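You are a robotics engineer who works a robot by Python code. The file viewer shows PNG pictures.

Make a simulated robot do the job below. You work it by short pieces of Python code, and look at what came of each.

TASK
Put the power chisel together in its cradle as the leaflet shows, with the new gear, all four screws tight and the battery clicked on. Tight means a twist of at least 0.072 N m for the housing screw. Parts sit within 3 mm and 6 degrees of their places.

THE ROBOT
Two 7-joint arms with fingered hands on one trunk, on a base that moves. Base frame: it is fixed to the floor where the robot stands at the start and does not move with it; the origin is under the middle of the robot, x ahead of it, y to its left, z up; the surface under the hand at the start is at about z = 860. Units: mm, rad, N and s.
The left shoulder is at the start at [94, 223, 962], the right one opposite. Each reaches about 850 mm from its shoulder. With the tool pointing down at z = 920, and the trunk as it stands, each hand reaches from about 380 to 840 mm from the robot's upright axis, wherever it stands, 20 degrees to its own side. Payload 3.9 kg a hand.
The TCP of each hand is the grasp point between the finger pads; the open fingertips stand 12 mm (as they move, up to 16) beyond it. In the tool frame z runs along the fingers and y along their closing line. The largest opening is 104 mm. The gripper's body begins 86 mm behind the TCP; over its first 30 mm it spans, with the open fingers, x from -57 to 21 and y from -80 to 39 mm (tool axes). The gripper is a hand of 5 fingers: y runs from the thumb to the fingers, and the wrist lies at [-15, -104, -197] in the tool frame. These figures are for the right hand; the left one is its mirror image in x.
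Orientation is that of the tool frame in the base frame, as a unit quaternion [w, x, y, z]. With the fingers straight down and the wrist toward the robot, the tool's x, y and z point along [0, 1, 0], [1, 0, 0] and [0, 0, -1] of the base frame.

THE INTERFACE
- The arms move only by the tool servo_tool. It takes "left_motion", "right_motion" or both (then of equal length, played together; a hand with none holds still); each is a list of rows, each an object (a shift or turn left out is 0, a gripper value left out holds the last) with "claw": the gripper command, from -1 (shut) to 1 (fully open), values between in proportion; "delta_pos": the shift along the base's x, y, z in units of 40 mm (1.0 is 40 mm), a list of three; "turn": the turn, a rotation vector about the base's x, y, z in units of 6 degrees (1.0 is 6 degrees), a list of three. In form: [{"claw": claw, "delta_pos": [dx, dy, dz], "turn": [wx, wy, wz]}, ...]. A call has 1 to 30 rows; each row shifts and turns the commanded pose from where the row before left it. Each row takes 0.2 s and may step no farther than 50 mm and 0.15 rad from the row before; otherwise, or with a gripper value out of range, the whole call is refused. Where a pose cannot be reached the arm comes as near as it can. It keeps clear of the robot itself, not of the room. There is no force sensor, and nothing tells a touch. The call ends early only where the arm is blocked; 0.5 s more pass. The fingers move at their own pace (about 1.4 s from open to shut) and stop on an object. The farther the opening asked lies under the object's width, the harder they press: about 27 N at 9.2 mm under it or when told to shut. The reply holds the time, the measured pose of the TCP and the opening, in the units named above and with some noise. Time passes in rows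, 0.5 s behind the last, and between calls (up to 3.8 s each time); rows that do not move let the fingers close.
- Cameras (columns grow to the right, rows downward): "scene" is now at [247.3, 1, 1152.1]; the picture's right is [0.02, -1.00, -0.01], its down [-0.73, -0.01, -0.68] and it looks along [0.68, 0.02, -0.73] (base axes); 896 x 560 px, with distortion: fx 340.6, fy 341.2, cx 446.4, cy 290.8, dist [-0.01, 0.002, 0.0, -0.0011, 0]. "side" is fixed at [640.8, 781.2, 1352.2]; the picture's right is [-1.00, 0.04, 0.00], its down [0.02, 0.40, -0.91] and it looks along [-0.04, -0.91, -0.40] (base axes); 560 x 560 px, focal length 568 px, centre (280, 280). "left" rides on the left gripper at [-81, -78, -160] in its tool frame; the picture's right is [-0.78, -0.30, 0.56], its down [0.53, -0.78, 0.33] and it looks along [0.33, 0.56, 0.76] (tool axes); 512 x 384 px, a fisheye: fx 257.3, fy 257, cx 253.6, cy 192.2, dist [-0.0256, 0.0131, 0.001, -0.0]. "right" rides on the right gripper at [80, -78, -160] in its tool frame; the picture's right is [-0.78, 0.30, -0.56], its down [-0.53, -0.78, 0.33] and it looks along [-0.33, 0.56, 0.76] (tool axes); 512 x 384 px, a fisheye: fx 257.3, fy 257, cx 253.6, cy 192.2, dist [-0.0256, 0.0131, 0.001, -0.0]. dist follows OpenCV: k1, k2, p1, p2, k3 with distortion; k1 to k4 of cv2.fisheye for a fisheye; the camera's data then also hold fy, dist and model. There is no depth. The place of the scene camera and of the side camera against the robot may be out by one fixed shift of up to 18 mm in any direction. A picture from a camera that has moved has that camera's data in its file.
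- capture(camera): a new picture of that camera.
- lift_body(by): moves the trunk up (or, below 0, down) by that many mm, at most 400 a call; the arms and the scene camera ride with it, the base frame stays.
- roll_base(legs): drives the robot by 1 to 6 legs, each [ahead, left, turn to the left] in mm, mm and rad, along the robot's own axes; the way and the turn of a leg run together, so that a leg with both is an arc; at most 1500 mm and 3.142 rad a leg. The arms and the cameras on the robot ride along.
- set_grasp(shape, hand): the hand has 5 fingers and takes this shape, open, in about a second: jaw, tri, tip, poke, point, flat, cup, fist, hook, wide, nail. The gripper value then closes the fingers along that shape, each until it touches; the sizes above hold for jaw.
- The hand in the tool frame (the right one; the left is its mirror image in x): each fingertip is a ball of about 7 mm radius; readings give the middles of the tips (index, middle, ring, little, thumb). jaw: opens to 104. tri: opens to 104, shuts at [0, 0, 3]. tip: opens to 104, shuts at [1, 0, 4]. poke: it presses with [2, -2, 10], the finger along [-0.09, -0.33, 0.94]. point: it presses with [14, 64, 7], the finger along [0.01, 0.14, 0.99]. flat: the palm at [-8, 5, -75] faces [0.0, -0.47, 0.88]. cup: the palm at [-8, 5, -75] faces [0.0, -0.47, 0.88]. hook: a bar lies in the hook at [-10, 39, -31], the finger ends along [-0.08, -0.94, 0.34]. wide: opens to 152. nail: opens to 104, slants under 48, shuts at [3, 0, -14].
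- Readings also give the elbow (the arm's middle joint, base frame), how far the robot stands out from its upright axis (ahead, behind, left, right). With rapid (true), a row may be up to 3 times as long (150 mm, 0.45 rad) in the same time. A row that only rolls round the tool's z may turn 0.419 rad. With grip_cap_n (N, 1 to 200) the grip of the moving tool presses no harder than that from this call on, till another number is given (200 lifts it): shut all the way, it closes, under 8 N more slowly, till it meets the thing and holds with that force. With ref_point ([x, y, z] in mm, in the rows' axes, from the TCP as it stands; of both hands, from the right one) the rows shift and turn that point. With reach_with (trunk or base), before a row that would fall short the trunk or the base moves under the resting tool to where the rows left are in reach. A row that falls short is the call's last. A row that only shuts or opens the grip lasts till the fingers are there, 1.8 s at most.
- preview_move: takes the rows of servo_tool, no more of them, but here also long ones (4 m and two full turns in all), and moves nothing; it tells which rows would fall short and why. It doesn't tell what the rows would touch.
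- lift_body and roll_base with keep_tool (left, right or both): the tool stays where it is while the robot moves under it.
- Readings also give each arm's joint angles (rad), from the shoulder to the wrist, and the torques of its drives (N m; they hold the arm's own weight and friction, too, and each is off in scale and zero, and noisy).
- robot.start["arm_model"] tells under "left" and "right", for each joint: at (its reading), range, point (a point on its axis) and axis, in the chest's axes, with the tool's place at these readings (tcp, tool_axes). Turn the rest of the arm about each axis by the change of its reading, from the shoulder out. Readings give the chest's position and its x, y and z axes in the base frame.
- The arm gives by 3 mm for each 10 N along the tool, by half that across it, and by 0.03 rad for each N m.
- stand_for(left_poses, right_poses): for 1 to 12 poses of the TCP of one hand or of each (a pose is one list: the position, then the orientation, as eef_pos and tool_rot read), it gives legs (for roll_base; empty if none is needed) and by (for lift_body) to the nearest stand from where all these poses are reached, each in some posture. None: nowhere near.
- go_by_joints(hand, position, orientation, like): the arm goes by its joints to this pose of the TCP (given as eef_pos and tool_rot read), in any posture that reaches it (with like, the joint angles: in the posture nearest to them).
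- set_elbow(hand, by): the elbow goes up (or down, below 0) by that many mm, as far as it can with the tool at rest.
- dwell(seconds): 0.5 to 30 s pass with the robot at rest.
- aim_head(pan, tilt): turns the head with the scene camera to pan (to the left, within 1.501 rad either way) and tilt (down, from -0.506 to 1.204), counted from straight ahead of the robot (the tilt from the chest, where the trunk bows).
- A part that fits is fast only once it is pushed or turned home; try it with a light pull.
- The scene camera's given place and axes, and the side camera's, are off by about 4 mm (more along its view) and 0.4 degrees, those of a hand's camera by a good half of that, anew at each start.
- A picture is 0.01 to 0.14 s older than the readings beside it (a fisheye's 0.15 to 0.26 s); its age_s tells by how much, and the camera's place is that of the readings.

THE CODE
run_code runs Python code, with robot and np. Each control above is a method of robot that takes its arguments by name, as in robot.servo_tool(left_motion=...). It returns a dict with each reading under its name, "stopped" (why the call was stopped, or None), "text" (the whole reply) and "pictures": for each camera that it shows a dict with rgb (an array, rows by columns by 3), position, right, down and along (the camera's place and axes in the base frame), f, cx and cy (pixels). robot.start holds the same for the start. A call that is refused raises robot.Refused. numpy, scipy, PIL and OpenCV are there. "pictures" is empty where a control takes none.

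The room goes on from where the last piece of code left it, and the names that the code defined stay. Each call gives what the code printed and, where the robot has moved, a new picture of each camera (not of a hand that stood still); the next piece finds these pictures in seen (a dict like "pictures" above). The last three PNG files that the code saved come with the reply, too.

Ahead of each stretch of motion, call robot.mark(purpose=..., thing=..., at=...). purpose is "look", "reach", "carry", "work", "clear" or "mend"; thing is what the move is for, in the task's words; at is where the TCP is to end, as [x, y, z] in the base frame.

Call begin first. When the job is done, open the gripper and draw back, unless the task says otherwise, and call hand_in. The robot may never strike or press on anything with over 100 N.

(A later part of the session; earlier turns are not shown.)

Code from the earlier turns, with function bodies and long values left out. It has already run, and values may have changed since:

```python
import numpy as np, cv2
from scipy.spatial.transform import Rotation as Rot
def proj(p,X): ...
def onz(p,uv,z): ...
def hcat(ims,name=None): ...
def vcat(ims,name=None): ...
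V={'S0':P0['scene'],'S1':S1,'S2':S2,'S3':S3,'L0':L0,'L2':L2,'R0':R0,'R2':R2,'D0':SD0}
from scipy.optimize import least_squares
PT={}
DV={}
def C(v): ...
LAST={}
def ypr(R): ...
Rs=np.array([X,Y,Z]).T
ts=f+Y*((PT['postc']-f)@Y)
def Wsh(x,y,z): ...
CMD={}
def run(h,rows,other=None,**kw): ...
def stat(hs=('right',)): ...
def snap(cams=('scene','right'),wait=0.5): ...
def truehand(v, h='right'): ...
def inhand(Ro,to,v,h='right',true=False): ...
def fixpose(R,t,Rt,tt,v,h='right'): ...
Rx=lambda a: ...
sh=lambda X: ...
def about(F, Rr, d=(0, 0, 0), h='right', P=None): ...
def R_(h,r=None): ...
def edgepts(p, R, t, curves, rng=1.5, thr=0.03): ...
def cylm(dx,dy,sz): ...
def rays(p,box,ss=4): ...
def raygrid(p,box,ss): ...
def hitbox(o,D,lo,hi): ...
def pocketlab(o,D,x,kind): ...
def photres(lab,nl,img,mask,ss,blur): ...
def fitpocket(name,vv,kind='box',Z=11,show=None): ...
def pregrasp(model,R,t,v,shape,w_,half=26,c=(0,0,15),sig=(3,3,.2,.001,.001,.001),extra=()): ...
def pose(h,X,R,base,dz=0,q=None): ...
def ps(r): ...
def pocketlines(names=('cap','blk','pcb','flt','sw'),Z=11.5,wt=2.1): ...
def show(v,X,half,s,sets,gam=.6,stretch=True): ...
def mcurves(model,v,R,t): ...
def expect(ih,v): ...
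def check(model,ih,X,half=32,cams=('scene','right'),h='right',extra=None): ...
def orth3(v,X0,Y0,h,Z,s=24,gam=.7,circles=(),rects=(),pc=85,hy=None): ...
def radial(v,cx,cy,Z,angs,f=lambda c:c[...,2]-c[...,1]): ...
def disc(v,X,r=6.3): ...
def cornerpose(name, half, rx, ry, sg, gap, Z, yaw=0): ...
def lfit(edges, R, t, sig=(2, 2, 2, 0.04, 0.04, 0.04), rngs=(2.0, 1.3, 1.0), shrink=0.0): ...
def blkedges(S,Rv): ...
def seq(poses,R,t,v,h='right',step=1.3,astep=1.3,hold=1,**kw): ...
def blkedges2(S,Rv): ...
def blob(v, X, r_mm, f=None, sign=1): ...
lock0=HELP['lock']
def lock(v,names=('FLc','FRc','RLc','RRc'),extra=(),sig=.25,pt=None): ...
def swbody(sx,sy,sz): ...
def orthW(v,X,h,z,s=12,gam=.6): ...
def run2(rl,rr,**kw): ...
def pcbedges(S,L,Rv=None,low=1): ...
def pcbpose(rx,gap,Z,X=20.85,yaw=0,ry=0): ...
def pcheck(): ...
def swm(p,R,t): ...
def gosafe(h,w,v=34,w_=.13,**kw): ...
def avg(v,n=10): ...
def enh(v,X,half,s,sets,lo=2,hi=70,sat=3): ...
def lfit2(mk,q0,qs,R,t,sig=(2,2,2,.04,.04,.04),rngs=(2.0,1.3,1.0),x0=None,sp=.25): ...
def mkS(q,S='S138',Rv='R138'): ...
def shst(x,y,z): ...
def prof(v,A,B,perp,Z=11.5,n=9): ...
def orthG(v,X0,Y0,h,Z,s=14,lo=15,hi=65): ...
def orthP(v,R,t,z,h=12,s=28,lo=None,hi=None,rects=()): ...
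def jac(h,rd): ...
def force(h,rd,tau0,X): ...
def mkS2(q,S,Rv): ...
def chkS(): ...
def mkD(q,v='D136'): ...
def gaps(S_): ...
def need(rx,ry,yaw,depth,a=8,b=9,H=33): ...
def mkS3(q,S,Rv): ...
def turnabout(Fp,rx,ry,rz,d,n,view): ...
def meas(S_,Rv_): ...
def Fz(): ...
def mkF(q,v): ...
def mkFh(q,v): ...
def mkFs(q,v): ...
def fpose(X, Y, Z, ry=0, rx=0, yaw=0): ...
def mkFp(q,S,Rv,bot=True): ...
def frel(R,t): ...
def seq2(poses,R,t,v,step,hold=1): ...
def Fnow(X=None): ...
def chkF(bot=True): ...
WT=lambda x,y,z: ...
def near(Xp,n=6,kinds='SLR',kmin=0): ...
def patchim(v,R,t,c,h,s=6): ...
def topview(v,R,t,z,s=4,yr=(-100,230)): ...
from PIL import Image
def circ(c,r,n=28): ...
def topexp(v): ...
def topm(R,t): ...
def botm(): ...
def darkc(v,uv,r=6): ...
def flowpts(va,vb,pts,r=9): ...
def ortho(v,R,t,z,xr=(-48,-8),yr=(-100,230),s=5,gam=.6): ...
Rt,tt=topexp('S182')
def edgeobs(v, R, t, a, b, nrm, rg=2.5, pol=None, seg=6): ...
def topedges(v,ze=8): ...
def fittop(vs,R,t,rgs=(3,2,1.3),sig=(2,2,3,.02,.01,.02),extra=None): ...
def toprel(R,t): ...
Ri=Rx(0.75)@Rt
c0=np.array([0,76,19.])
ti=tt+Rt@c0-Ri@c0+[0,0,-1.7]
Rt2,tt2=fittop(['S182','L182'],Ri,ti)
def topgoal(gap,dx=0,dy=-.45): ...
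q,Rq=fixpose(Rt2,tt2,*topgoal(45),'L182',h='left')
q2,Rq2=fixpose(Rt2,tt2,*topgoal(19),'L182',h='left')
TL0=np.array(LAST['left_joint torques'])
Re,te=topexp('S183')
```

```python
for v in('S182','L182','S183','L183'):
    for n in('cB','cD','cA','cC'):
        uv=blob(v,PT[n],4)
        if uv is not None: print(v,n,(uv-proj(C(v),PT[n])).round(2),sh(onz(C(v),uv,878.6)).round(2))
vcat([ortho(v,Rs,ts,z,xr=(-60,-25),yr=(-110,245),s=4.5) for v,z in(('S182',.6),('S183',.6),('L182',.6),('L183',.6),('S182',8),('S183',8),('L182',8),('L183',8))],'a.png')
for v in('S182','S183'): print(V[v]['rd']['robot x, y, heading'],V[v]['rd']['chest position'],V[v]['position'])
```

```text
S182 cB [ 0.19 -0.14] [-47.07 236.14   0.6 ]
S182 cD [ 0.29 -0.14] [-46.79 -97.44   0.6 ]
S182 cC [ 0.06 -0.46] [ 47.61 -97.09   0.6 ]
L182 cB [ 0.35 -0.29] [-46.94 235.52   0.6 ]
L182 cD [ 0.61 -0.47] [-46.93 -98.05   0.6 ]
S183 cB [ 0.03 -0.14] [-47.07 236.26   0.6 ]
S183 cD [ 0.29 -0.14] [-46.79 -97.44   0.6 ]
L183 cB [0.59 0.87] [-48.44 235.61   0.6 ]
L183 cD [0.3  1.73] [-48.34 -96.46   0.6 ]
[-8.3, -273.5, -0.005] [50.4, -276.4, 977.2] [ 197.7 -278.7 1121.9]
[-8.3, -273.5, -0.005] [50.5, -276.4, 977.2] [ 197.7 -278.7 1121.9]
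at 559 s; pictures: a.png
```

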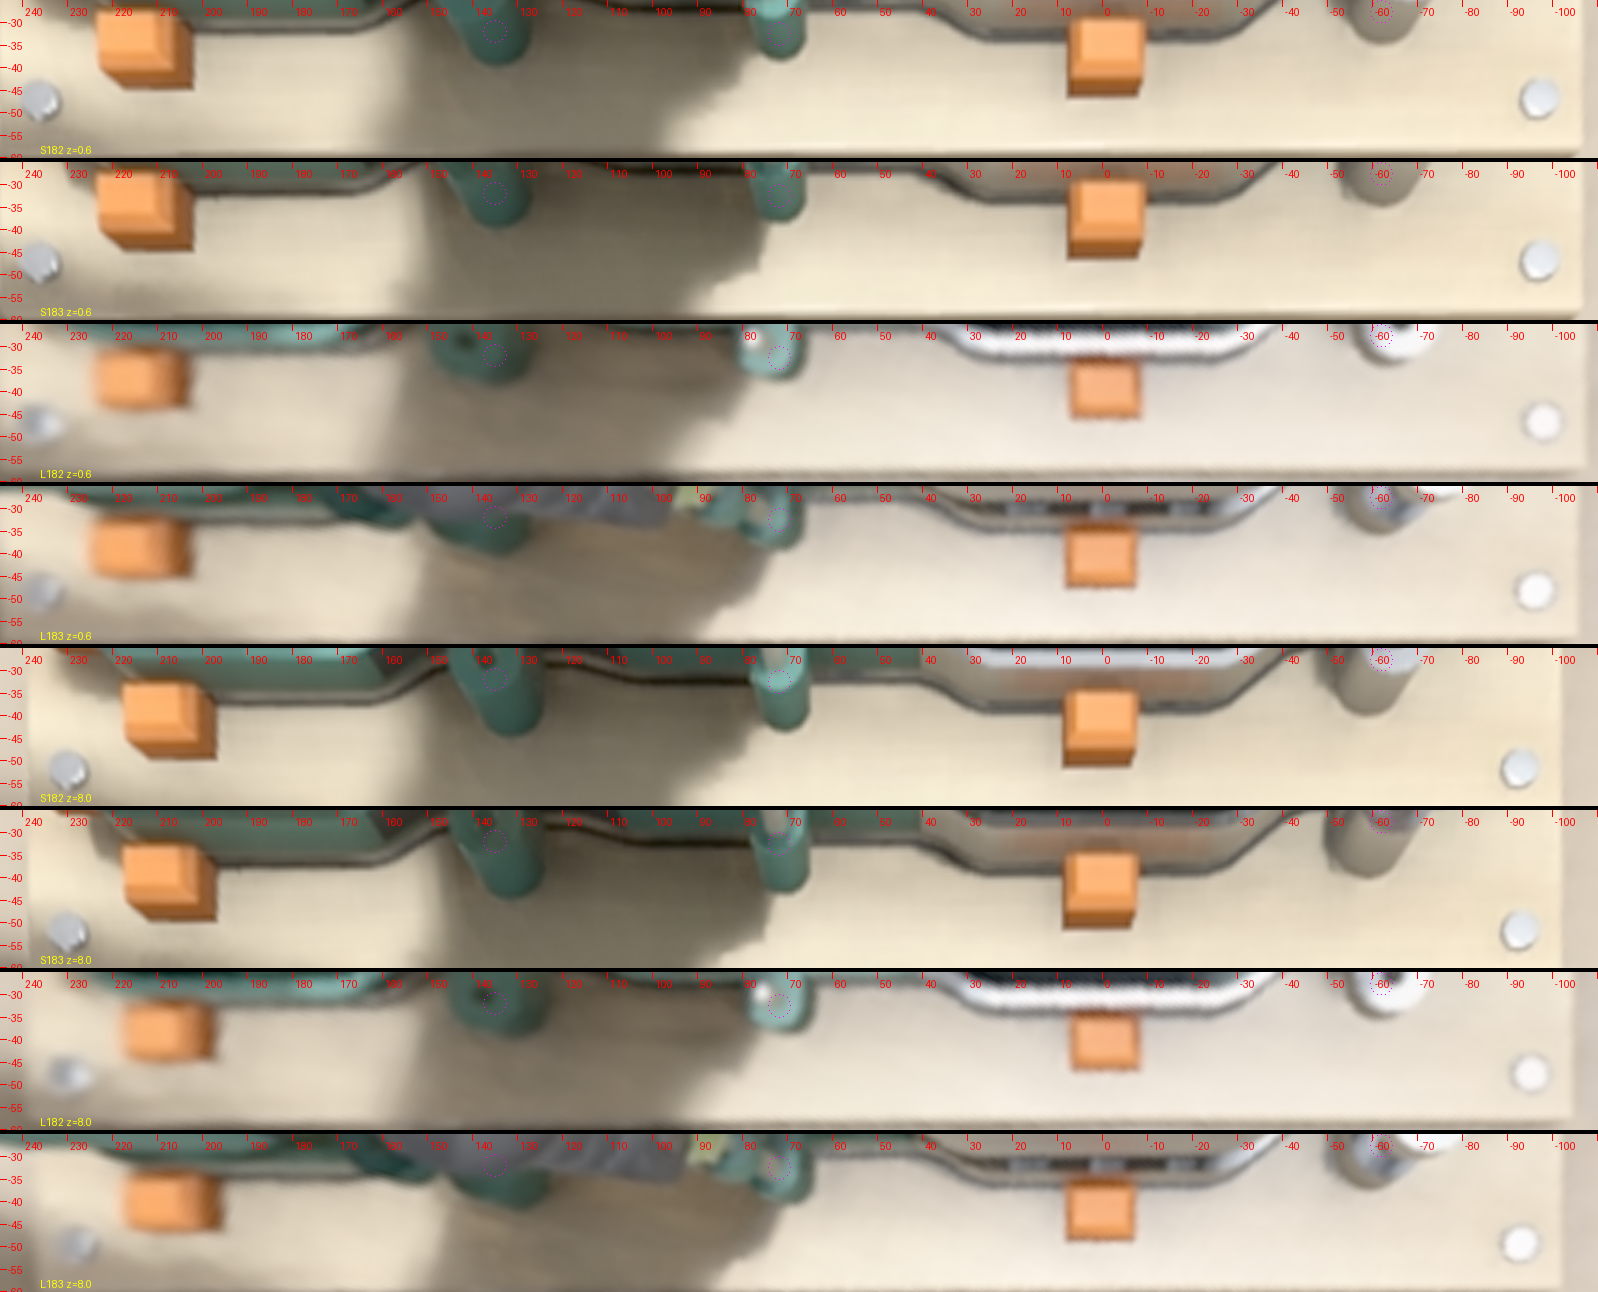

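```python
CS={'cB':Wsh(-47.07,236.2,.6),'cD':Wsh(-46.8,-97.44,.6)}
def lockc(v):
    DV.pop(v,None); ex=[]
    for n,X in CS.items():
        uv=blob(v,X,4)
        if uv is not None: ex.append((X,uv))
    lock0(v,names=(),extra=ex); print(DV.get(v))
lockc('L182'); Rt2,tt2=fittop(['S182','L182'],Rt2,tt2,rgs=(1.5,1.2))
lockc('L183')
ihT=inhand(Rt2,tt2,'L182',h='left',true=True)
def topexp(v):
    P,Rh=truehand(v,'left'); return Rh@ihT[0],P+Rh@ihT[1]
Re,te=topexp('L183'); toprel(Re,te)
Rt3,tt3=fittop(['S183','L183'],Re,te,rgs=(2.2,1.5,1.2),sig=(1,1,1.5,.005,.005,.005))
vcat([ortho('S183',Rs,ts,13.8),ortho('S183',Rt3,tt3,0),ortho('S183',Rt3,tt3,8),ortho('L183',Rt3,tt3,8),ortho('S183',Rt3,tt3,33.5,xr=(-35,35)),ortho('L183',Rt3,tt3,33.5,xr=(-35,35))],'a.png')
```

```text
L182 2 holes; px before [-0.4  0.1 -0.5  0.2] after [-0.  0. -0. -0.]
[-0.31  0.15  0.14  0.    0.   -0.  ]
S182 {0: [0.1, 0.0, -0.0, 0.0, -0.0, -0.1, 0.1], 1: [-0.2, -0.1, 0.0], 2: [-0.1, 0.1, 0.1, 0.1, 0.0, -0.0], 3: [-0.2], 4: [0.1], 5: [-0.2], 6: [-0.2, -0.2, -0.3], 7: [0.4], 8: [-0.7], 9: [0.0, 0.0, 0.0]}
L182 {0: [0.0, 0.3, 0.3, -0.0, -0.0, -0.8, -0.2], 1: [0.1, 0.1, 0.1], 2: [0.2, 0.2, 0.1, 0.0, 0.0, -0.0], 3: [-0.5], 4: [0.0], 5: [0.8]}
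sd [0.17 0.08 0.26 0.06 0.45 0.06]
rot [0.41 0.29 0.62] ('nose', [3.0, 0.3, 63.4]) ('pinN', [1.5, -0.1, 64.6]) ('win', [0.9, 0.2, 64.8]) ('pinF', [0.2, 0.6, 65.1])
L183 2 holes; px before [-0.5 -1.  -0.2 -2. ] after [-0.  0.  0. -0.]
[-0.4  -1.31 -0.31 -0.    0.    0.  ]
rot [-0.08  0.19  0.13] ('nose', [-0.5, 0.3, 18.7]) ('pinN', [-0.9, 0.2, 18.6]) ('win', [-1.0, 0.3, 18.4]) ('pinF', [-1.1, 0.4, 18.2])
S183 {0: [-0.3, -0.6, -0.0, 0.3, 0.3, 0.2, -0.1], 1: [-0.0, -0.3, 0.0], 2: [0.1, 0.1, 0.2, 0.2, 0.3, -0.2], 3: [-0.1], 4: [0.1], 5: [0.3], 6: [-0.1, -0.2, -0.3], 7: [-0.1], 8: [], 9: [0.0, -0.0, -0.1]}
L183 {0: [0.2, -0.1, -0.0, 0.1, -0.2, 0.2, 0.0], 1: [-0.2, -0.3, -0.1], 2: [-0.2, 0.0, -0.1, 0.0, 0.2], 3: [-0.0], 4: [-0.2], 5: [0.5]}
sd [0.15 0.09 0.24 0.09 0.38 0.07]
rot [0.1  0.42 0.28] ('nose', [-0.4, 0.3, 18.8]) ('pinN', [-1.0, 0.1, 19.3]) ('win', [-1.3, 0.3, 19.1]) ('pinF', [-1.6, 0.4, 19.0])
at 559 s; pictures: a.png
```

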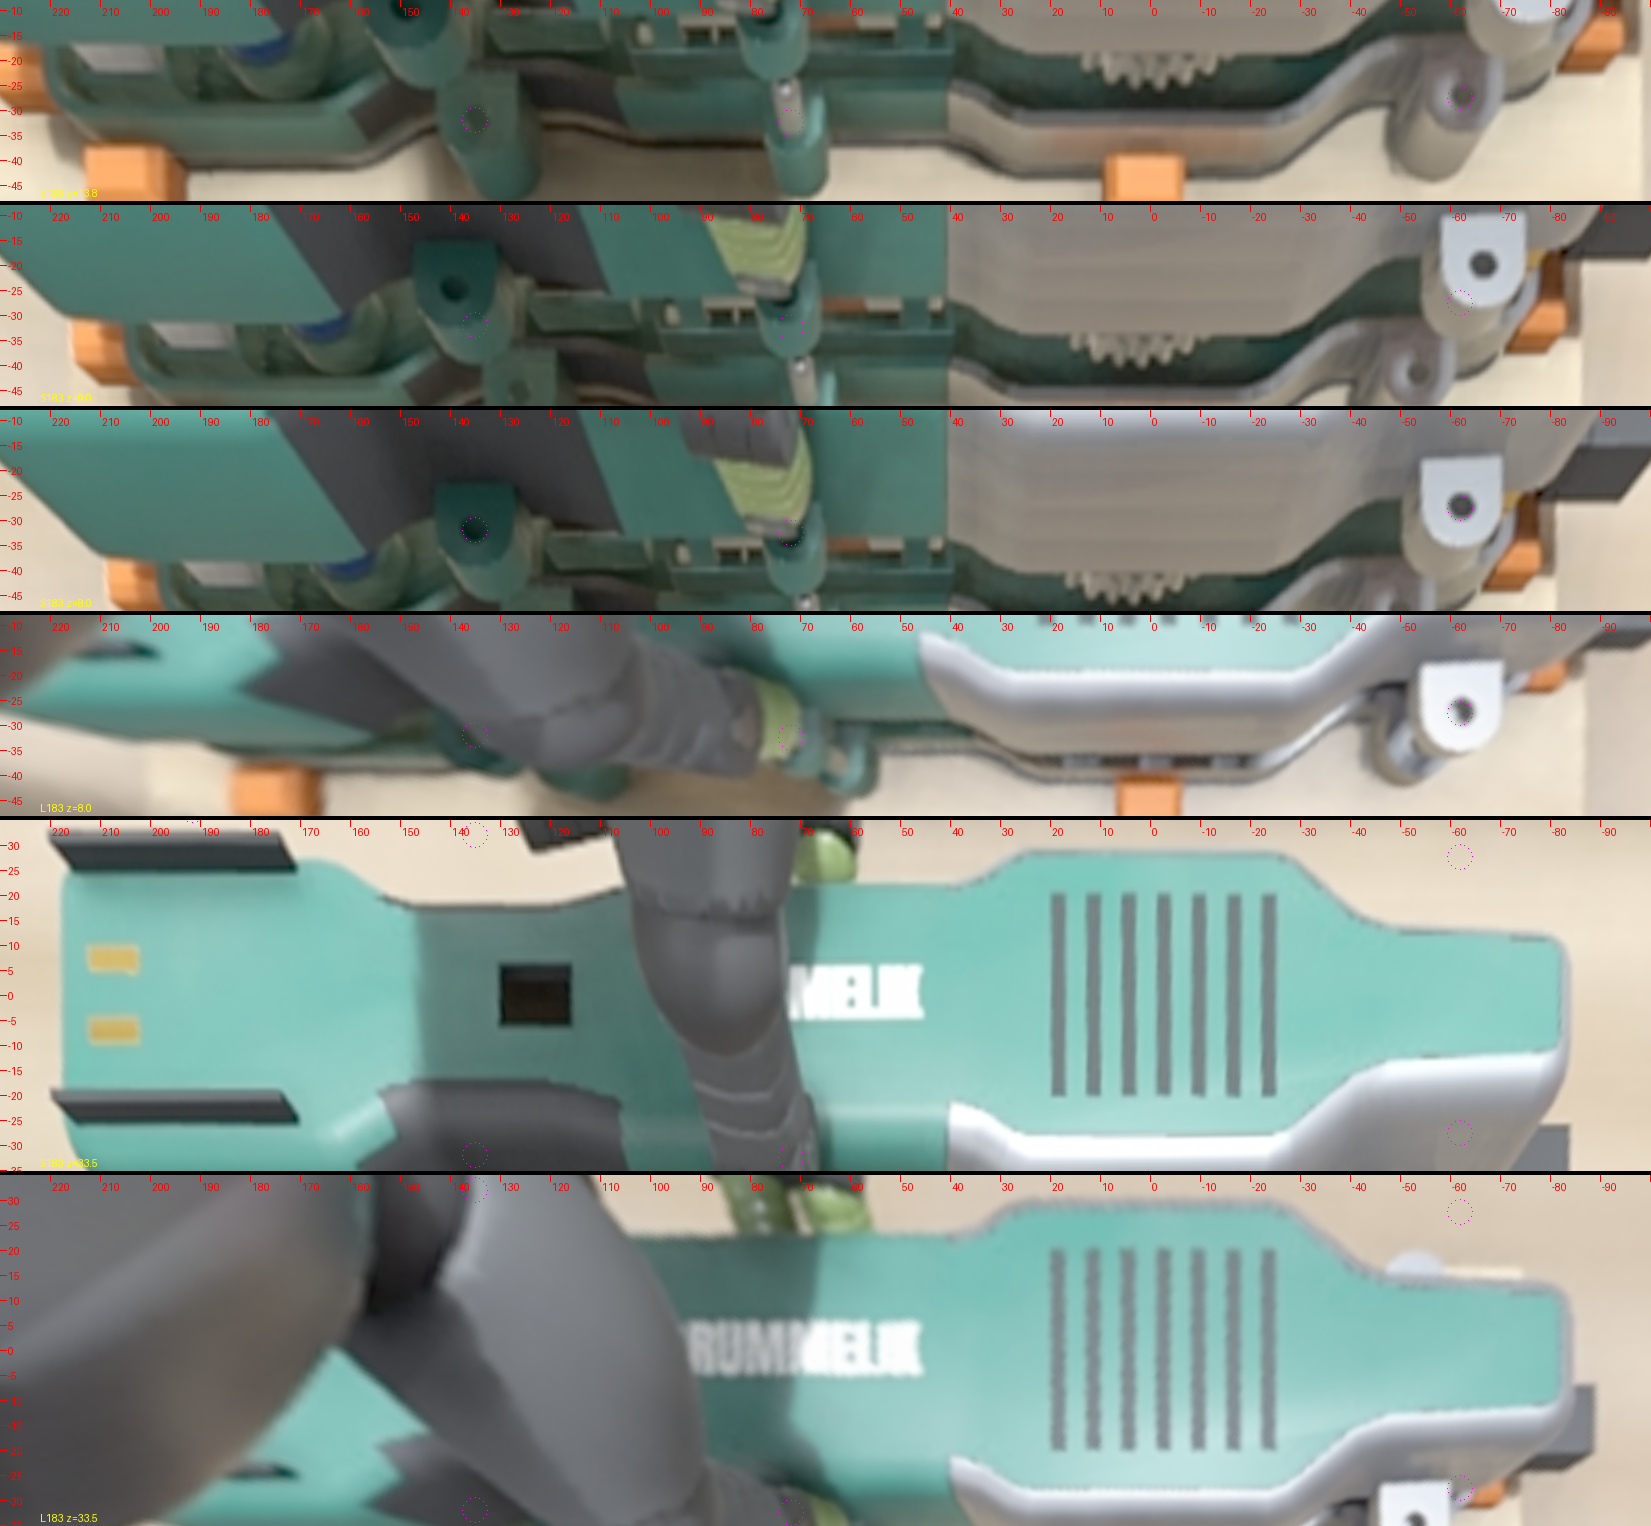

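```python
Rfix=Rot.from_rotvec(np.radians([-0.0,-0.3,-0.22])).as_matrix()
F0=tt3+Rt3@[0,76,0]
q,Rq=about(F0,Rfix,Rs@[1.05,-.7,-7.5],h='left')
gosafe('left',[(q,Rq,None)],v=2.5); stat(['left'])
snap(('scene','left','side')); avg('S184',5); avg('L184',5); lockc('L184')
ihT=inhand(Rt3,tt3,'L183',h='left',true=True); Re,te=topexp('L184'); toprel(Re,te)
Rt4,tt4=fittop(['S184','L184'],Re,te,rgs=(1.8,1.3,1.1),sig=(.7,.7,1,.003,.003,.003))
print(force('left',LAST,TL0,Wsh(0,76,30)))
vcat([ortho('S184',Rs,ts,13.8),ortho('S184',Rt4,tt4,0),ortho('S184',Rt4,tt4,8),ortho('L184',Rt4,tt4,8),ortho('S184',Rt4,tt4,33.5,xr=(-35,35))],'a.png')
```

```text
rows 5 err [ 0.07 -2.51  0.66] [0.15 0.13 0.48] meas-cmd [ 0.07 -2.51  0.66] [0.15 0.13 0.48]
left t 560.3 [ 405.   -245.28  927.4 ] ypr [-0.71 -0.36 -3.39] open 43.4 q [ 2.31  0.49 -1.39  2.25  1.48 -1.7   1.77] m-c [ 0.07 -2.51  0.66]
views ['S184', 'L184', 'D184']
L184 2 holes; px before [-0.2  0.1  0.1  0.3] after [-0. -0.  0.  0.]
[-0.08  0.13 -0.14 -0.   -0.   -0.  ]
rot [0.27 0.06 0.3 ] ('nose', [1.2, -1.0, 10.5]) ('pinN', [0.5, -1.2, 11.2]) ('win', [0.3, -1.0, 11.4]) ('pinF', [-0.1, -0.9, 11.7])
S184 {0: [-0.1, -0.1, -0.3, -0.4, -0.3, -0.2, -0.2], 1: [0.3, 0.1, 0.1], 2: [0.2, 0.1, 0.1, -0.0, -0.2, -0.4], 3: [-0.3], 4: [0.2], 5: [0.4], 6: [-0.9, -0.9, 0.2], 7: [0.4], 8: [-0.3], 9: [-0.2, -0.1, 0.1]}
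L184 {0: [-0.1, -0.1, 0.0, 0.2, -0.1, -0.2, 0.4], 1: [0.3, -0.0, 0.1], 2: [0.1, 0.2, 0.1, 0.1, 0.1], 3: [-0.2], 4: [0.1], 5: [0.7]}
sd [0.12 0.1  0.19 0.1  0.17 0.07]
rot [0.08 0.06 0.13] ('nose', [0.6, -0.7, 11.1]) ('pinN', [0.3, -0.7, 11.3]) ('win', [0.1, -0.7, 11.3]) ('pinF', [-0.0, -0.6, 11.4])
(array([ 0.43,  0.12, -0.87]), array([-0.48,  0.51,  0.3 ,  0.53, -0.04, -0.1 ,  0.08]))
at 561 s; pictures: scene, left, side, a.png
```

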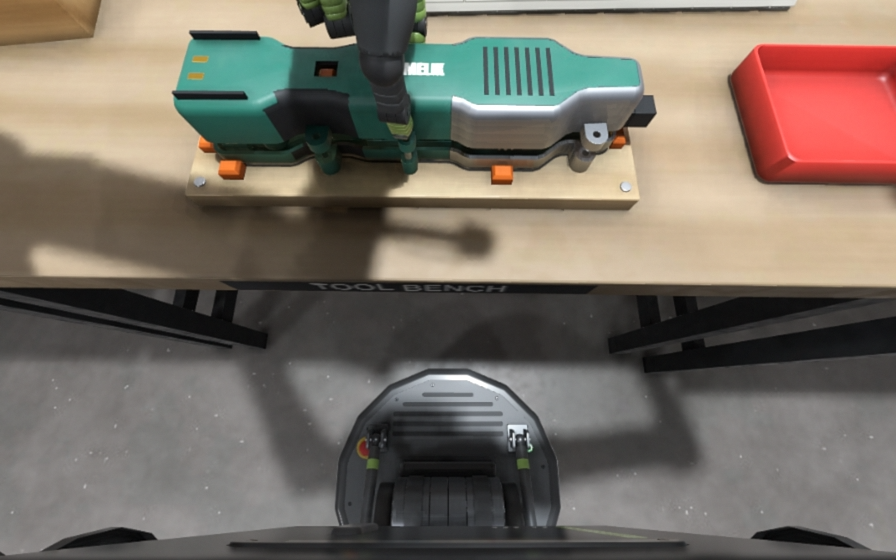

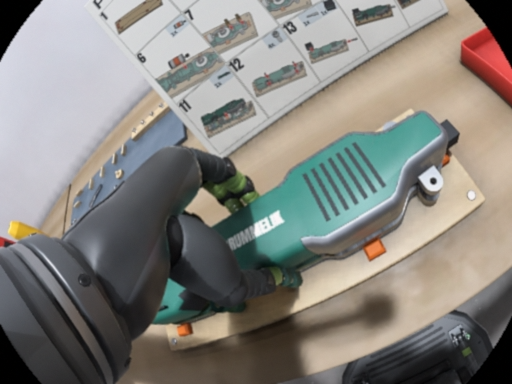

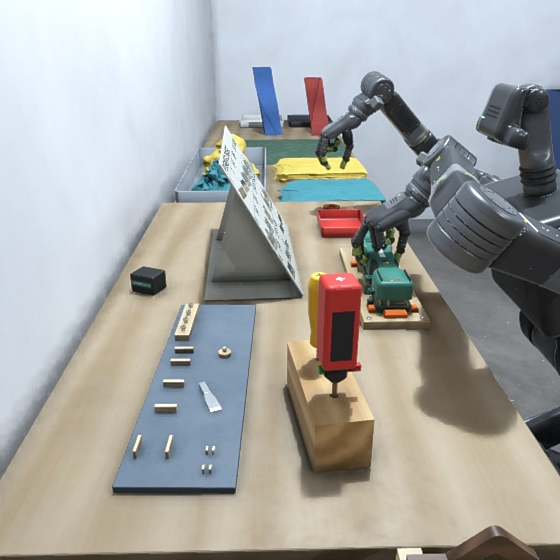

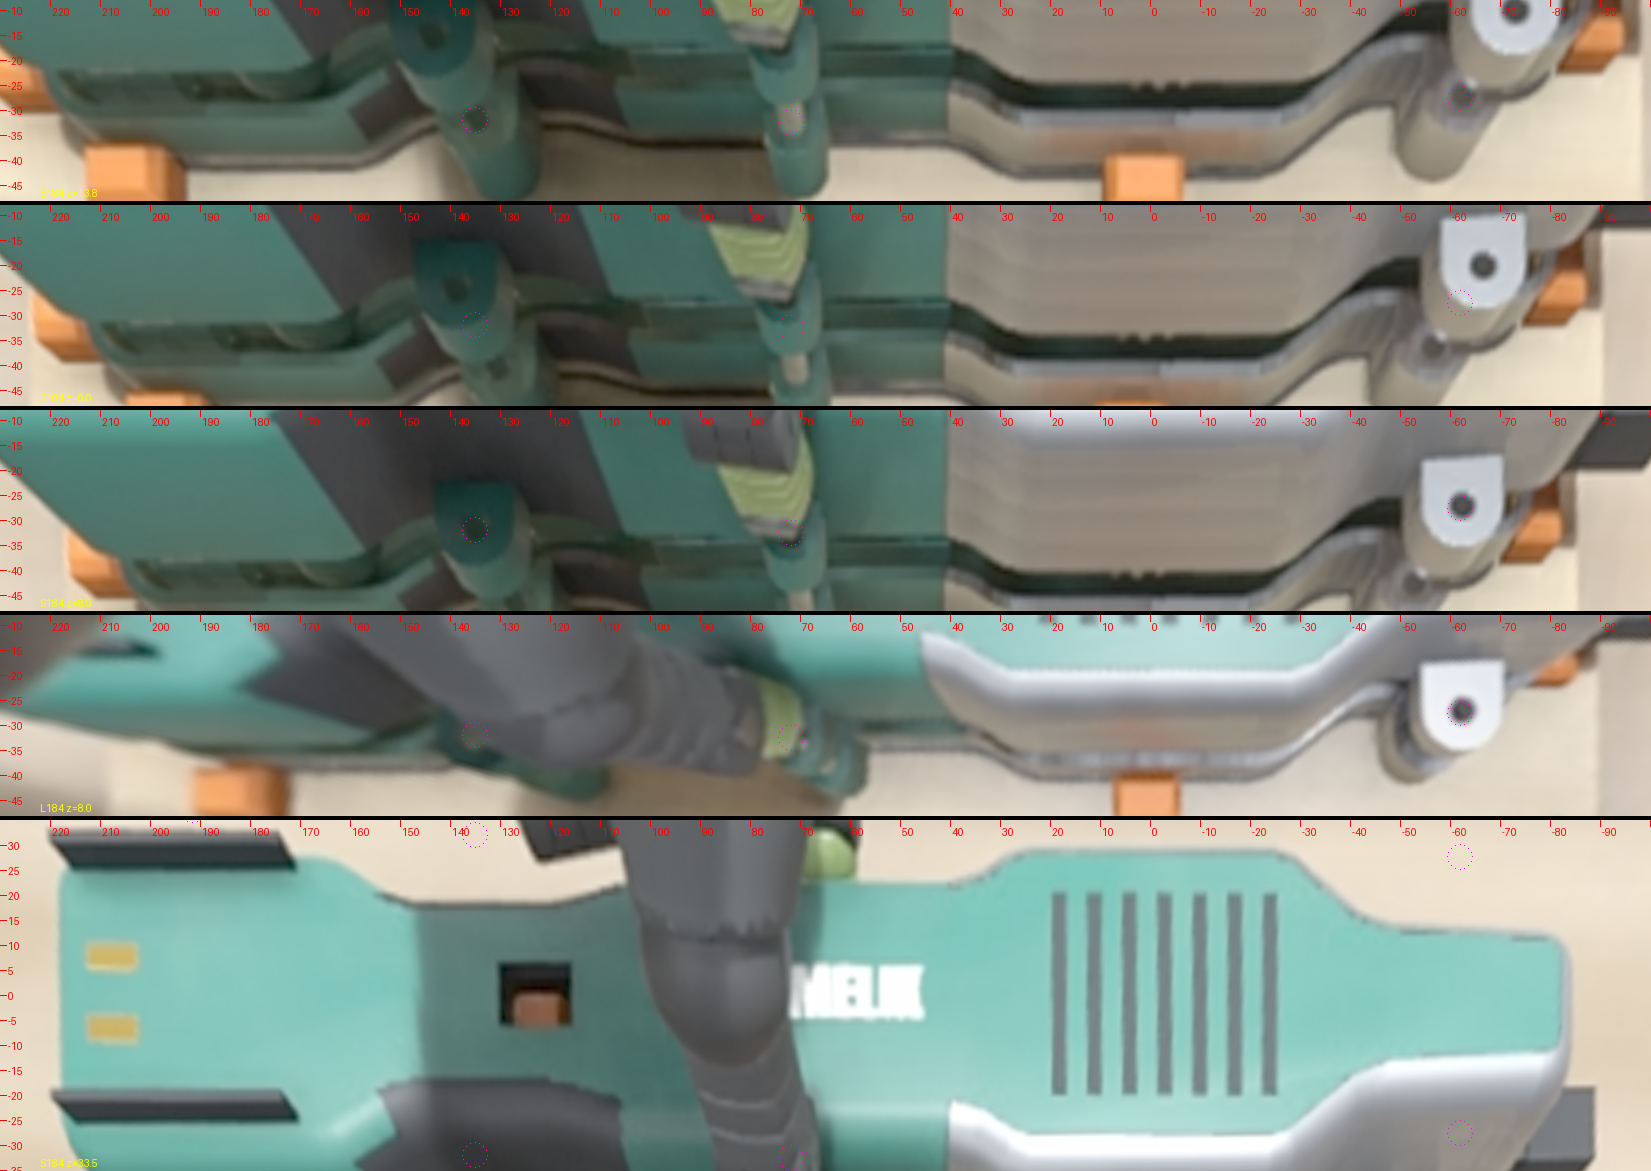

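```python
TL0=(TL0+np.array(LAST['left_joint torques']))/2
run('left',[shst(0,0.05,-1.5)]*4); F,_=force('left',LAST,TL0,Wsh(0,76,30)); print(F); stat(['left'])
if F[2]<3:
    run('left',[shst(0,0,-1.55)]*4); F,res=force('left',LAST,TL0,Wsh(0,76,30)); print(F,res); stat(['left'])
snap(('scene','left','side')); avg('S185',5); avg('L185',5); lockc('L185')
ihT=inhand(Rt4,tt4,'L184',h='left',true=True); Re,te=topexp('L185'); toprel(Re,te)
print(force('left',LAST,TL0,Wsh(0,76,30)))
vcat([ortho('S185',Rs,ts,13.8),ortho('S185',Rs,ts,21.8),ortho('L185',Rs,ts,21.8),ortho('S185',Rs,ts,47.3,xr=(-35,35))],'a.png')
```

```text
[-0.49  0.45  1.21]
left t 561.9 [ 404.55 -245.31  920.65] ypr [-0.79 -0.38 -3.53] open 43.0 q [ 2.3   0.49 -1.4   2.27  1.46 -1.69  1.78] m-c [-0.38 -2.74 -0.09]
[-0.43  0.36  0.9 ] [-0.25  0.45  0.11  0.06 -0.   -0.    0.02]
left t 563.2 [ 404.98 -244.65  915.65] ypr [-0.89 -0.38 -3.47] open 39.6 q [ 2.29  0.49 -1.41  2.27  1.44 -1.69  1.78] m-c [ 0.05 -2.08  1.11]
views ['S185', 'L185', 'D185']
L185 2 holes; px before [ 0.2 -0.3 -0.2 -0.8] after [ 0.  0. -0. -0.]
[ 0.01 -0.38  0.2  -0.    0.    0.  ]
rot [ 0.02 -0.09  0.24] ('nose', [1.9, -0.5, -0.5]) ('pinN', [1.3, -0.6, -0.5]) ('win', [1.1, -0.5, -0.4]) ('pinF', [0.8, -0.3, -0.3])
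(array([0.01, 0.82, 2.46]), array([ 0.25, -0.23, -0.1 ,  0.33, -0.04, -0.01,  0.  ]))
at 564 s; pictures: scene, left, side, a.png
```

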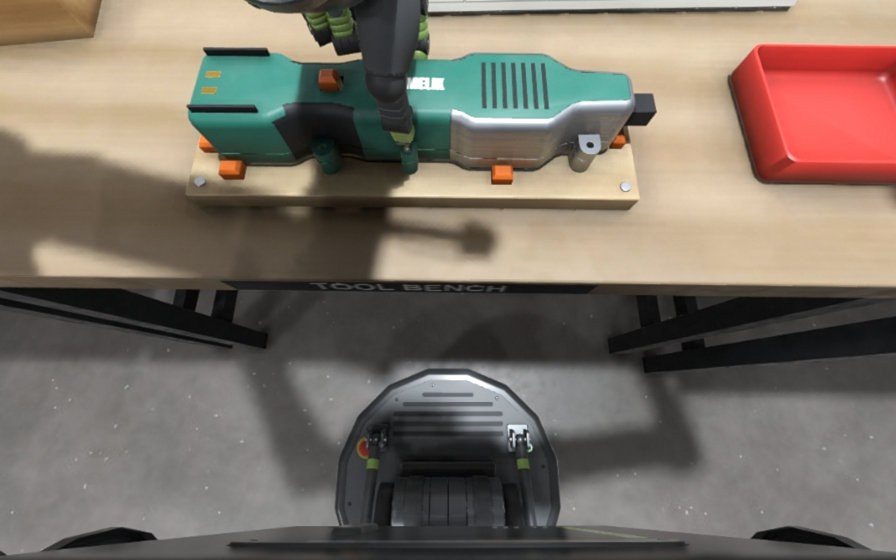

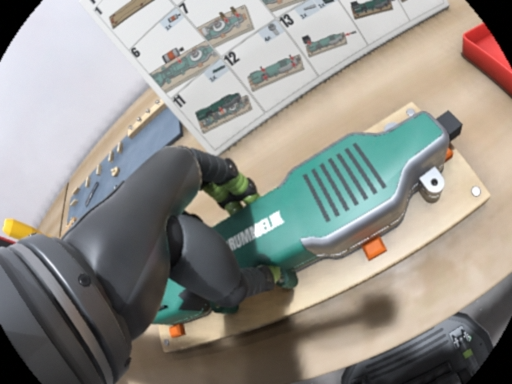

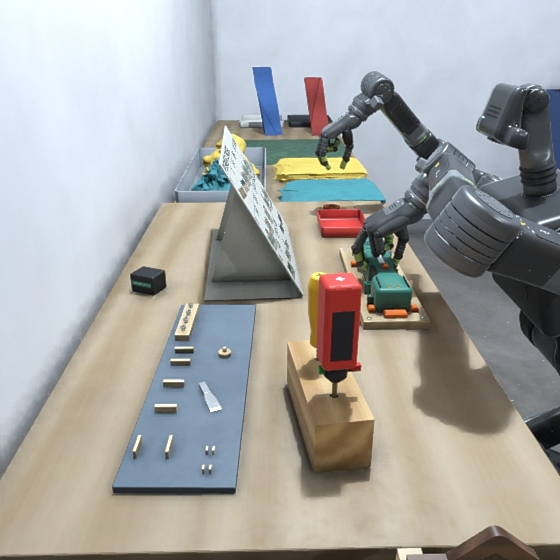

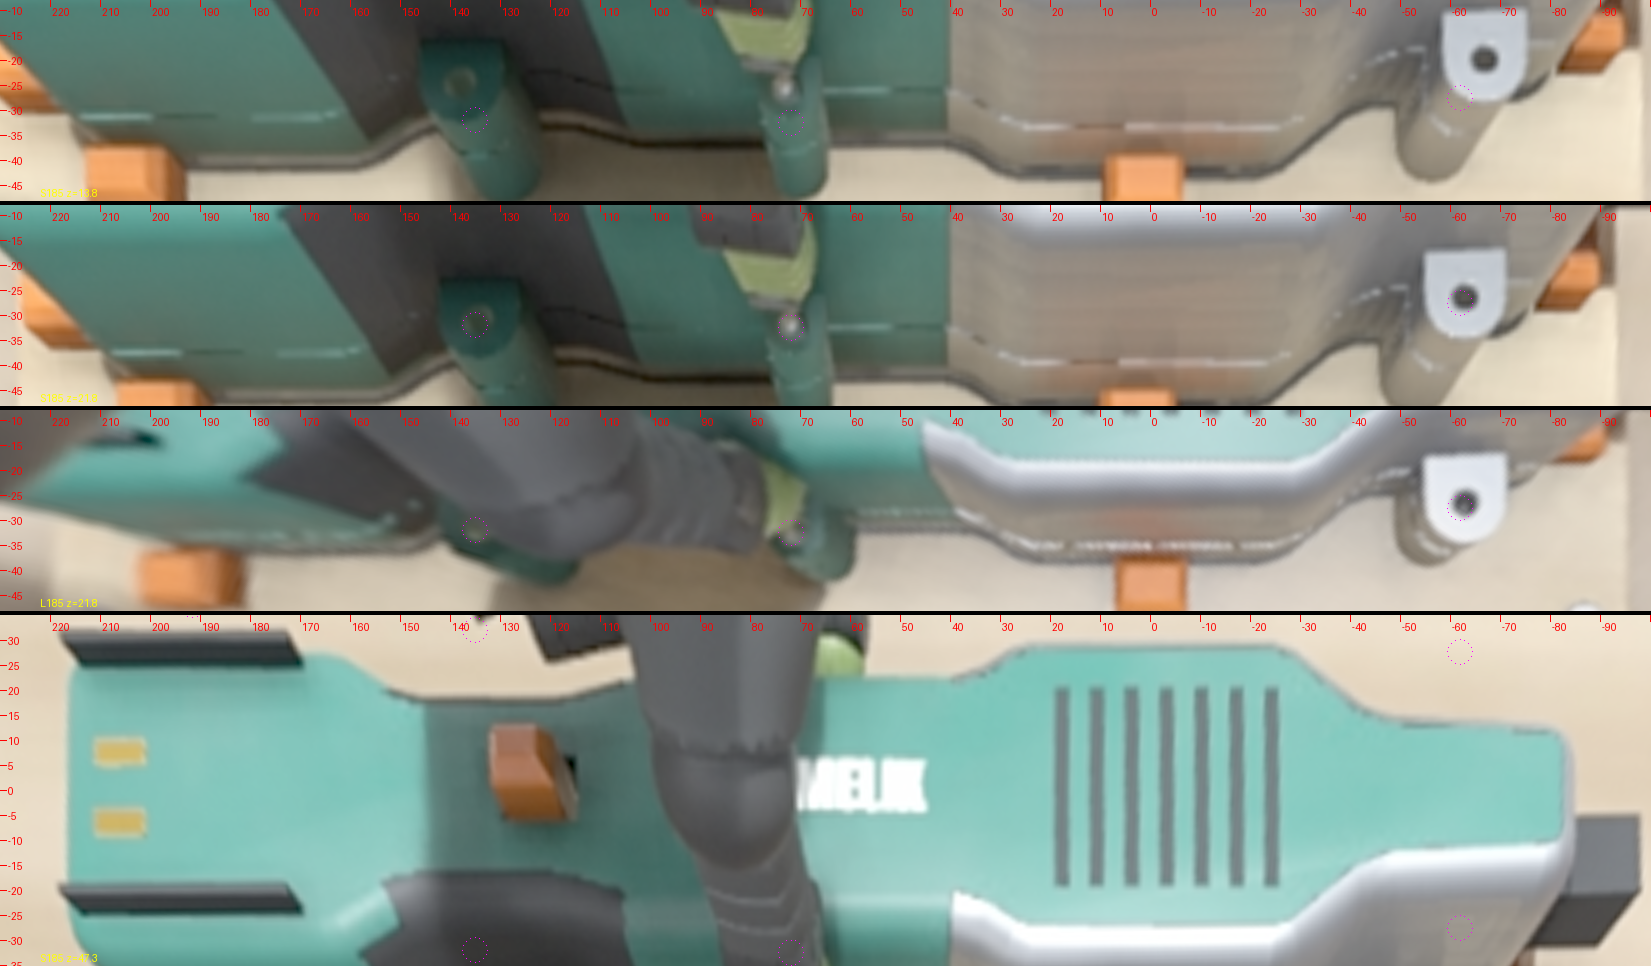

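```python
Xd=np.array([553.,208,1010])
avg('D185',12)
ims=[show(v,Xd,95,620,[],gam=.8,stretch=False) for v in('L179','L180','L181')]
hcat(ims,'a.png')
ims=[show(v,Xd,95,620,[],gam=.7,stretch=False) for v in('D185','S165','L163')]
hcat(ims,'b.png')
L_=[]
for k in V:
    try:
        p=C(k); uv=proj(p,Xd); H_,W_=p['rgb'].shape[:2]
        if 15<uv[0]<W_-15 and 15<uv[1]<H_-15 and np.dot(Xd-p['position'],p['along'])>0:
            c=p['rgb'][int(uv[1]),int(uv[0])].astype(int)
            if c[0]>1.6*c[1] or c.sum()<150: L_.append((round(np.linalg.norm(p['position']-Xd)/p['f'],2),k,p['position'].round().tolist()))
    except Exception as e: pass
L_.sort(); print(L_[:45])
```

```text
[(np.float64(0.55), 'R137', [623.0, 151.0, 1120.0]), (np.float64(1.07), 'L180', [318.0, 69.0, 1046.0]), (np.float64(1.1), 'L179', [318.0, 70.0, 1088.0]), (np.float64(1.13), 'S0', [252.0, 4.0, 1142.0]), (np.float64(1.17), 'L181', [319.0, 69.0, 1142.0]), (np.float64(1.19), 'D0', [645.0, 789.0, 1342.0]), (np.float64(1.19), 'D100', [645.0, 789.0, 1342.0]), (np.float64(1.19), 'D102', [645.0, 789.0, 1342.0]), (np.float64(1.19), 'D107', [645.0, 789.0, 1342.0]), (np.float64(1.19), 'D108', [645.0, 789.0, 1342.0]), (np.float64(1.19), 'D116', [645.0, 789.0, 1342.0]), (np.float64(1.19), 'D117', [645.0, 789.0, 1342.0]), (np.float64(1.19), 'D126', [645.0, 789.0, 1342.0]), (np.float64(1.19), 'D136', [645.0, 789.0, 1342.0]), (np.float64(1.19), 'D137', [645.0, 789.0, 1342.0]), (np.float64(1.19), 'D147', [645.0, 789.0, 1342.0]), (np.float64(1.19), 'D158', [645.0, 789.0, 1342.0]), (np.float64(1.19), 'D165', [645.0, 789.0, 1342.0]), (np.float64(1.19), 'D166', [645.0, 789.0, 1342.0]), (np.float64(1.19), 'D167', [645.0, 789.0, 1342.0]), (np.float64(1.19), 'D168', [645.0, 789.0, 1342.0]), (np.float64(1.19), 'D178', [645.0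, 789.0, 1342.0]), (np.float64(1.19), 'D179', [645.0, 789.0, 1342.0]), (np.float64(1.19), 'D18', [645.0, 789.0, 1342.0]), (np.float64(1.19), 'D180', [645.0, 789.0, 1342.0]), (np.float64(1.19), 'D181', [645.0, 789.0, 1342.0]), (np.float64(1.19), 'D182', [645.0, 789.0, 1342.0]), (np.float64(1.19), 'D183', [645.0, 789.0, 1342.0]), (np.float64(1.19), 'D184', [645.0, 789.0, 1342.0]), (np.float64(1.19), 'D185', [645.0, 789.0, 1342.0]), (np.float64(1.19), 'D21', [645.0, 789.0, 1342.0]), (np.float64(1.19), 'D58', [645.0, 789.0, 1342.0]), (np.float64(1.19), 'D60', [645.0, 789.0, 1342.0]), (np.float64(1.19), 'D62', [645.0, 789.0, 1342.0]), (np.float64(1.19), 'D63', [645.0, 789.0, 1342.0]), (np.float64(1.19), 'D64', [645.0, 789.0, 1342.0]), (np.float64(1.19), 'D81', [645.0, 789.0, 1342.0]), (np.float64(1.19), 'D82', [645.0, 789.0, 1342.0]), (np.float64(1.19), 'D99', [645.0, 789.0, 1342.0]), (np.float64(1.31), 'L137', [330.0, 388.0, 1189.0]), (np.float64(1.31), 'L163', [329.0, 387.0, 1189.0]), (np.float64(1.32), 'L138', [330.0, 388.0, 1191.0]), (np.float64(1.47), 'L178', [290.0, 411.0, 1190.0]), (np.float64(1.58), 'L14', [235.0, 115.0, 1247.0]), (np.float64(1.58), 'L18', [235.0, 115.0, 1247.0])]
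at 564 s; pictures: a.png, b.png
```

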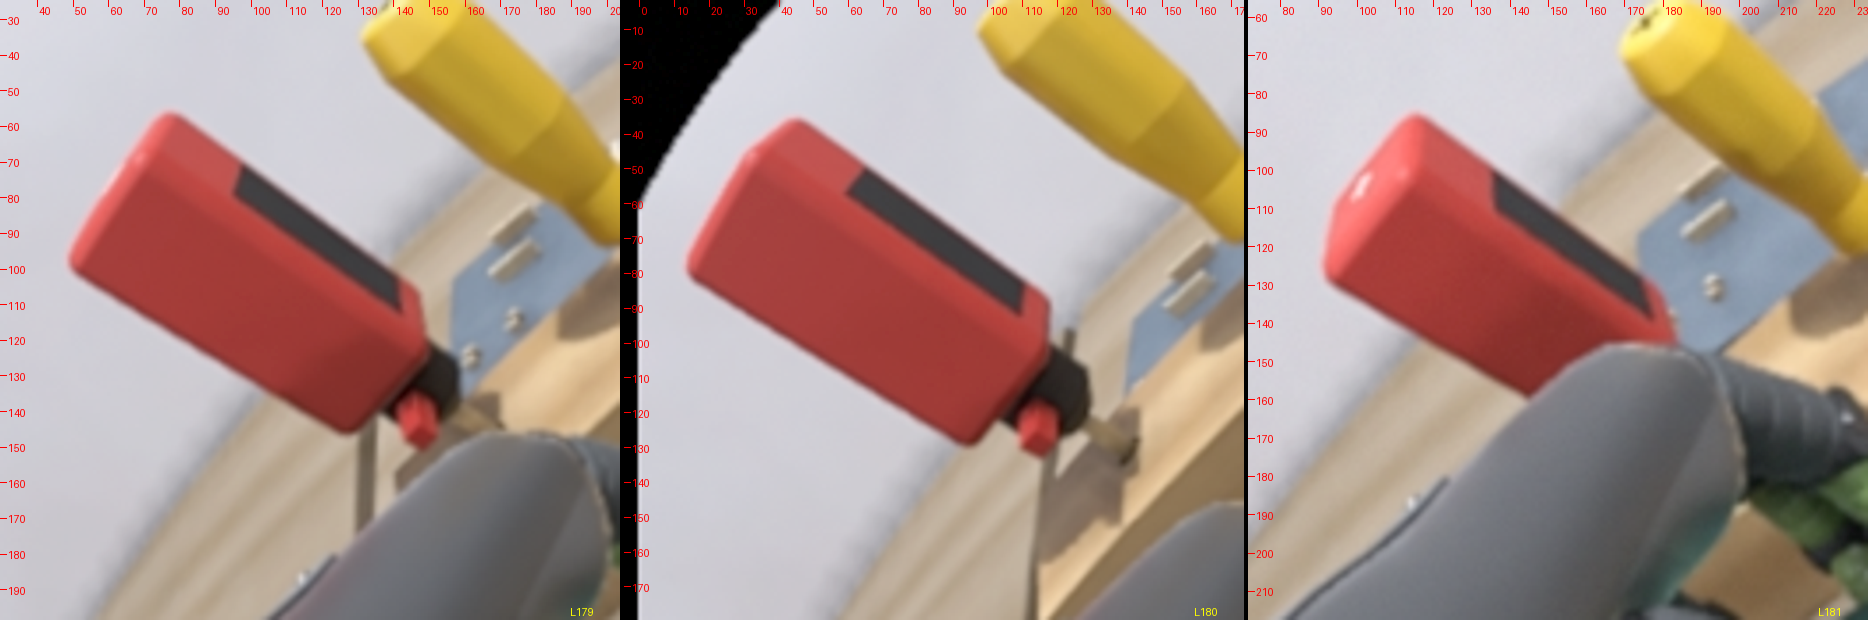

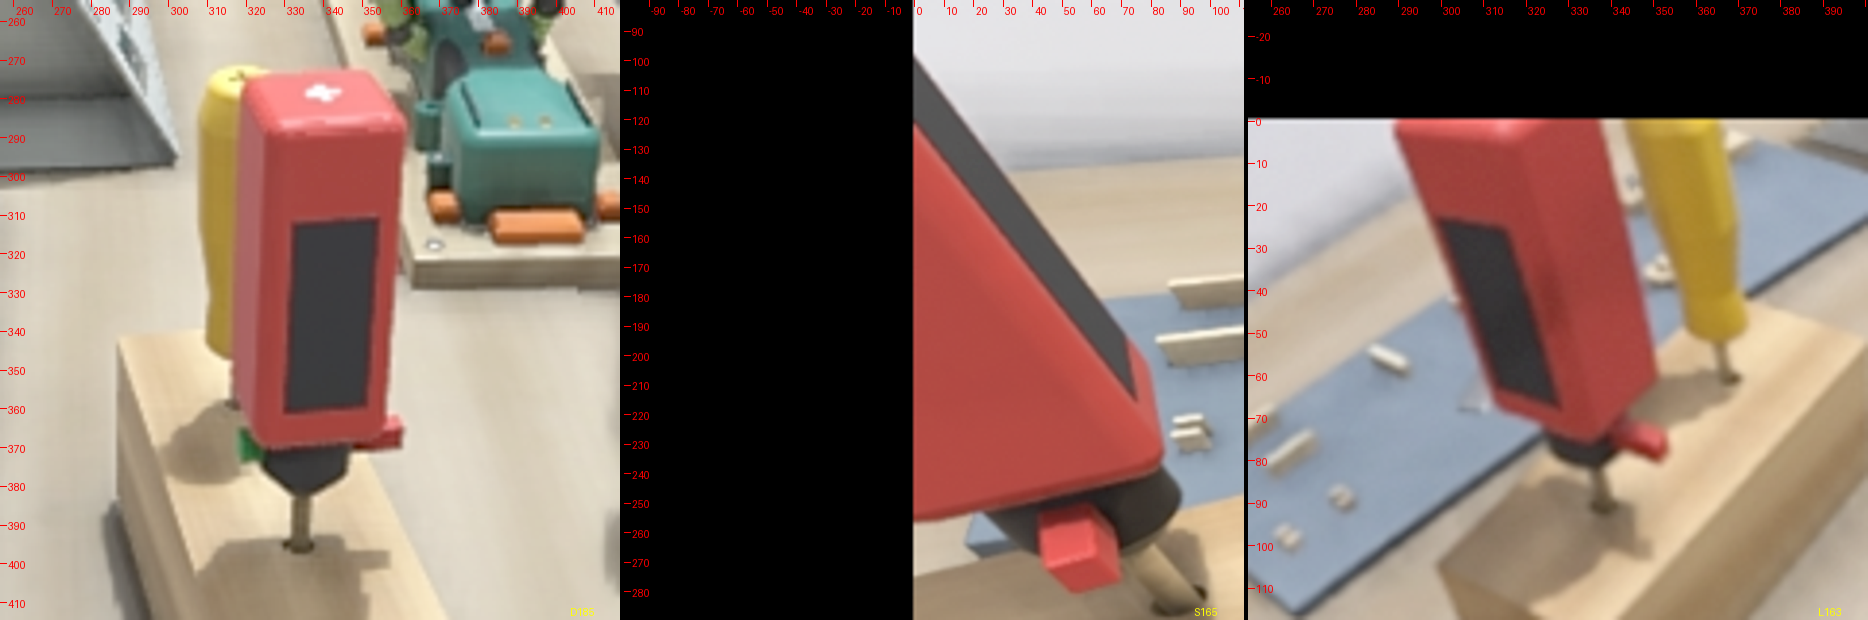

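```python
hcat([Image.fromarray(V[v]['rgb']).resize((900,675),Image.BICUBIC) for v in('R137','L137')],'a.png')
Xs=np.array([771.,-64,885])
L_=[]
for k in V:
    try:
        p=C(k); uv=proj(p,Xs); H_,W_=p['rgb'].shape[:2]
        if 15<uv[0]<W_-15 and 15<uv[1]<H_-15 and np.dot(Xs-p['position'],p['along'])>0:
            L_.append((round(float(np.linalg.norm(p['position']-Xs)/p['f']),2),k))
    except Exception as e: pass
L_.sort(); print(L_[:40])
ks=[k for _,k in L_[:18]]
vcat([hcat([show(v,Xs,32,310,[],gam=.8,stretch=False) for v in ks[i:i+6]],'x.png') for i in(0,6,12)],'b.png')
```

```text
[(0.7, 'R23'), (0.74, 'R166'), (0.74, 'R21'), (0.74, 'R22'), (0.81, 'R165'), (0.82, 'R24'), (0.85, 'R52'), (0.85, 'R53'), (0.9, 'R43'), (0.91, 'R167'), (0.91, 'R168'), (0.91, 'R42'), (0.93, 'R46'), (0.95, 'R107'), (0.98, 'R116'), (1.01, 'R47'), (1.02, 'R108'), (1.02, 'R117'), (1.03, 'R81'), (1.03, 'R82'), (1.04, 'R36'), (1.05, 'R44'), (1.05, 'R45'), (1.08, 'R37'), (1.32, 'R102'), (1.33, 'R100'), (1.33, 'R101'), (1.38, 'R73'), (1.39, 'R72'), (1.4, 'R30'), (1.4, 'R31'), (1.42, 'R27'), (1.43, 'L124'), (1.43, 'R32'), (1.45, 'R26'), (1.45, 'R28'), (1.45, 'R29'), (1.48, 'L125'), (1.48, 'R62'), (1.53, 'R61')]
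at 564 s; pictures: a.png, x.png, b.png
```

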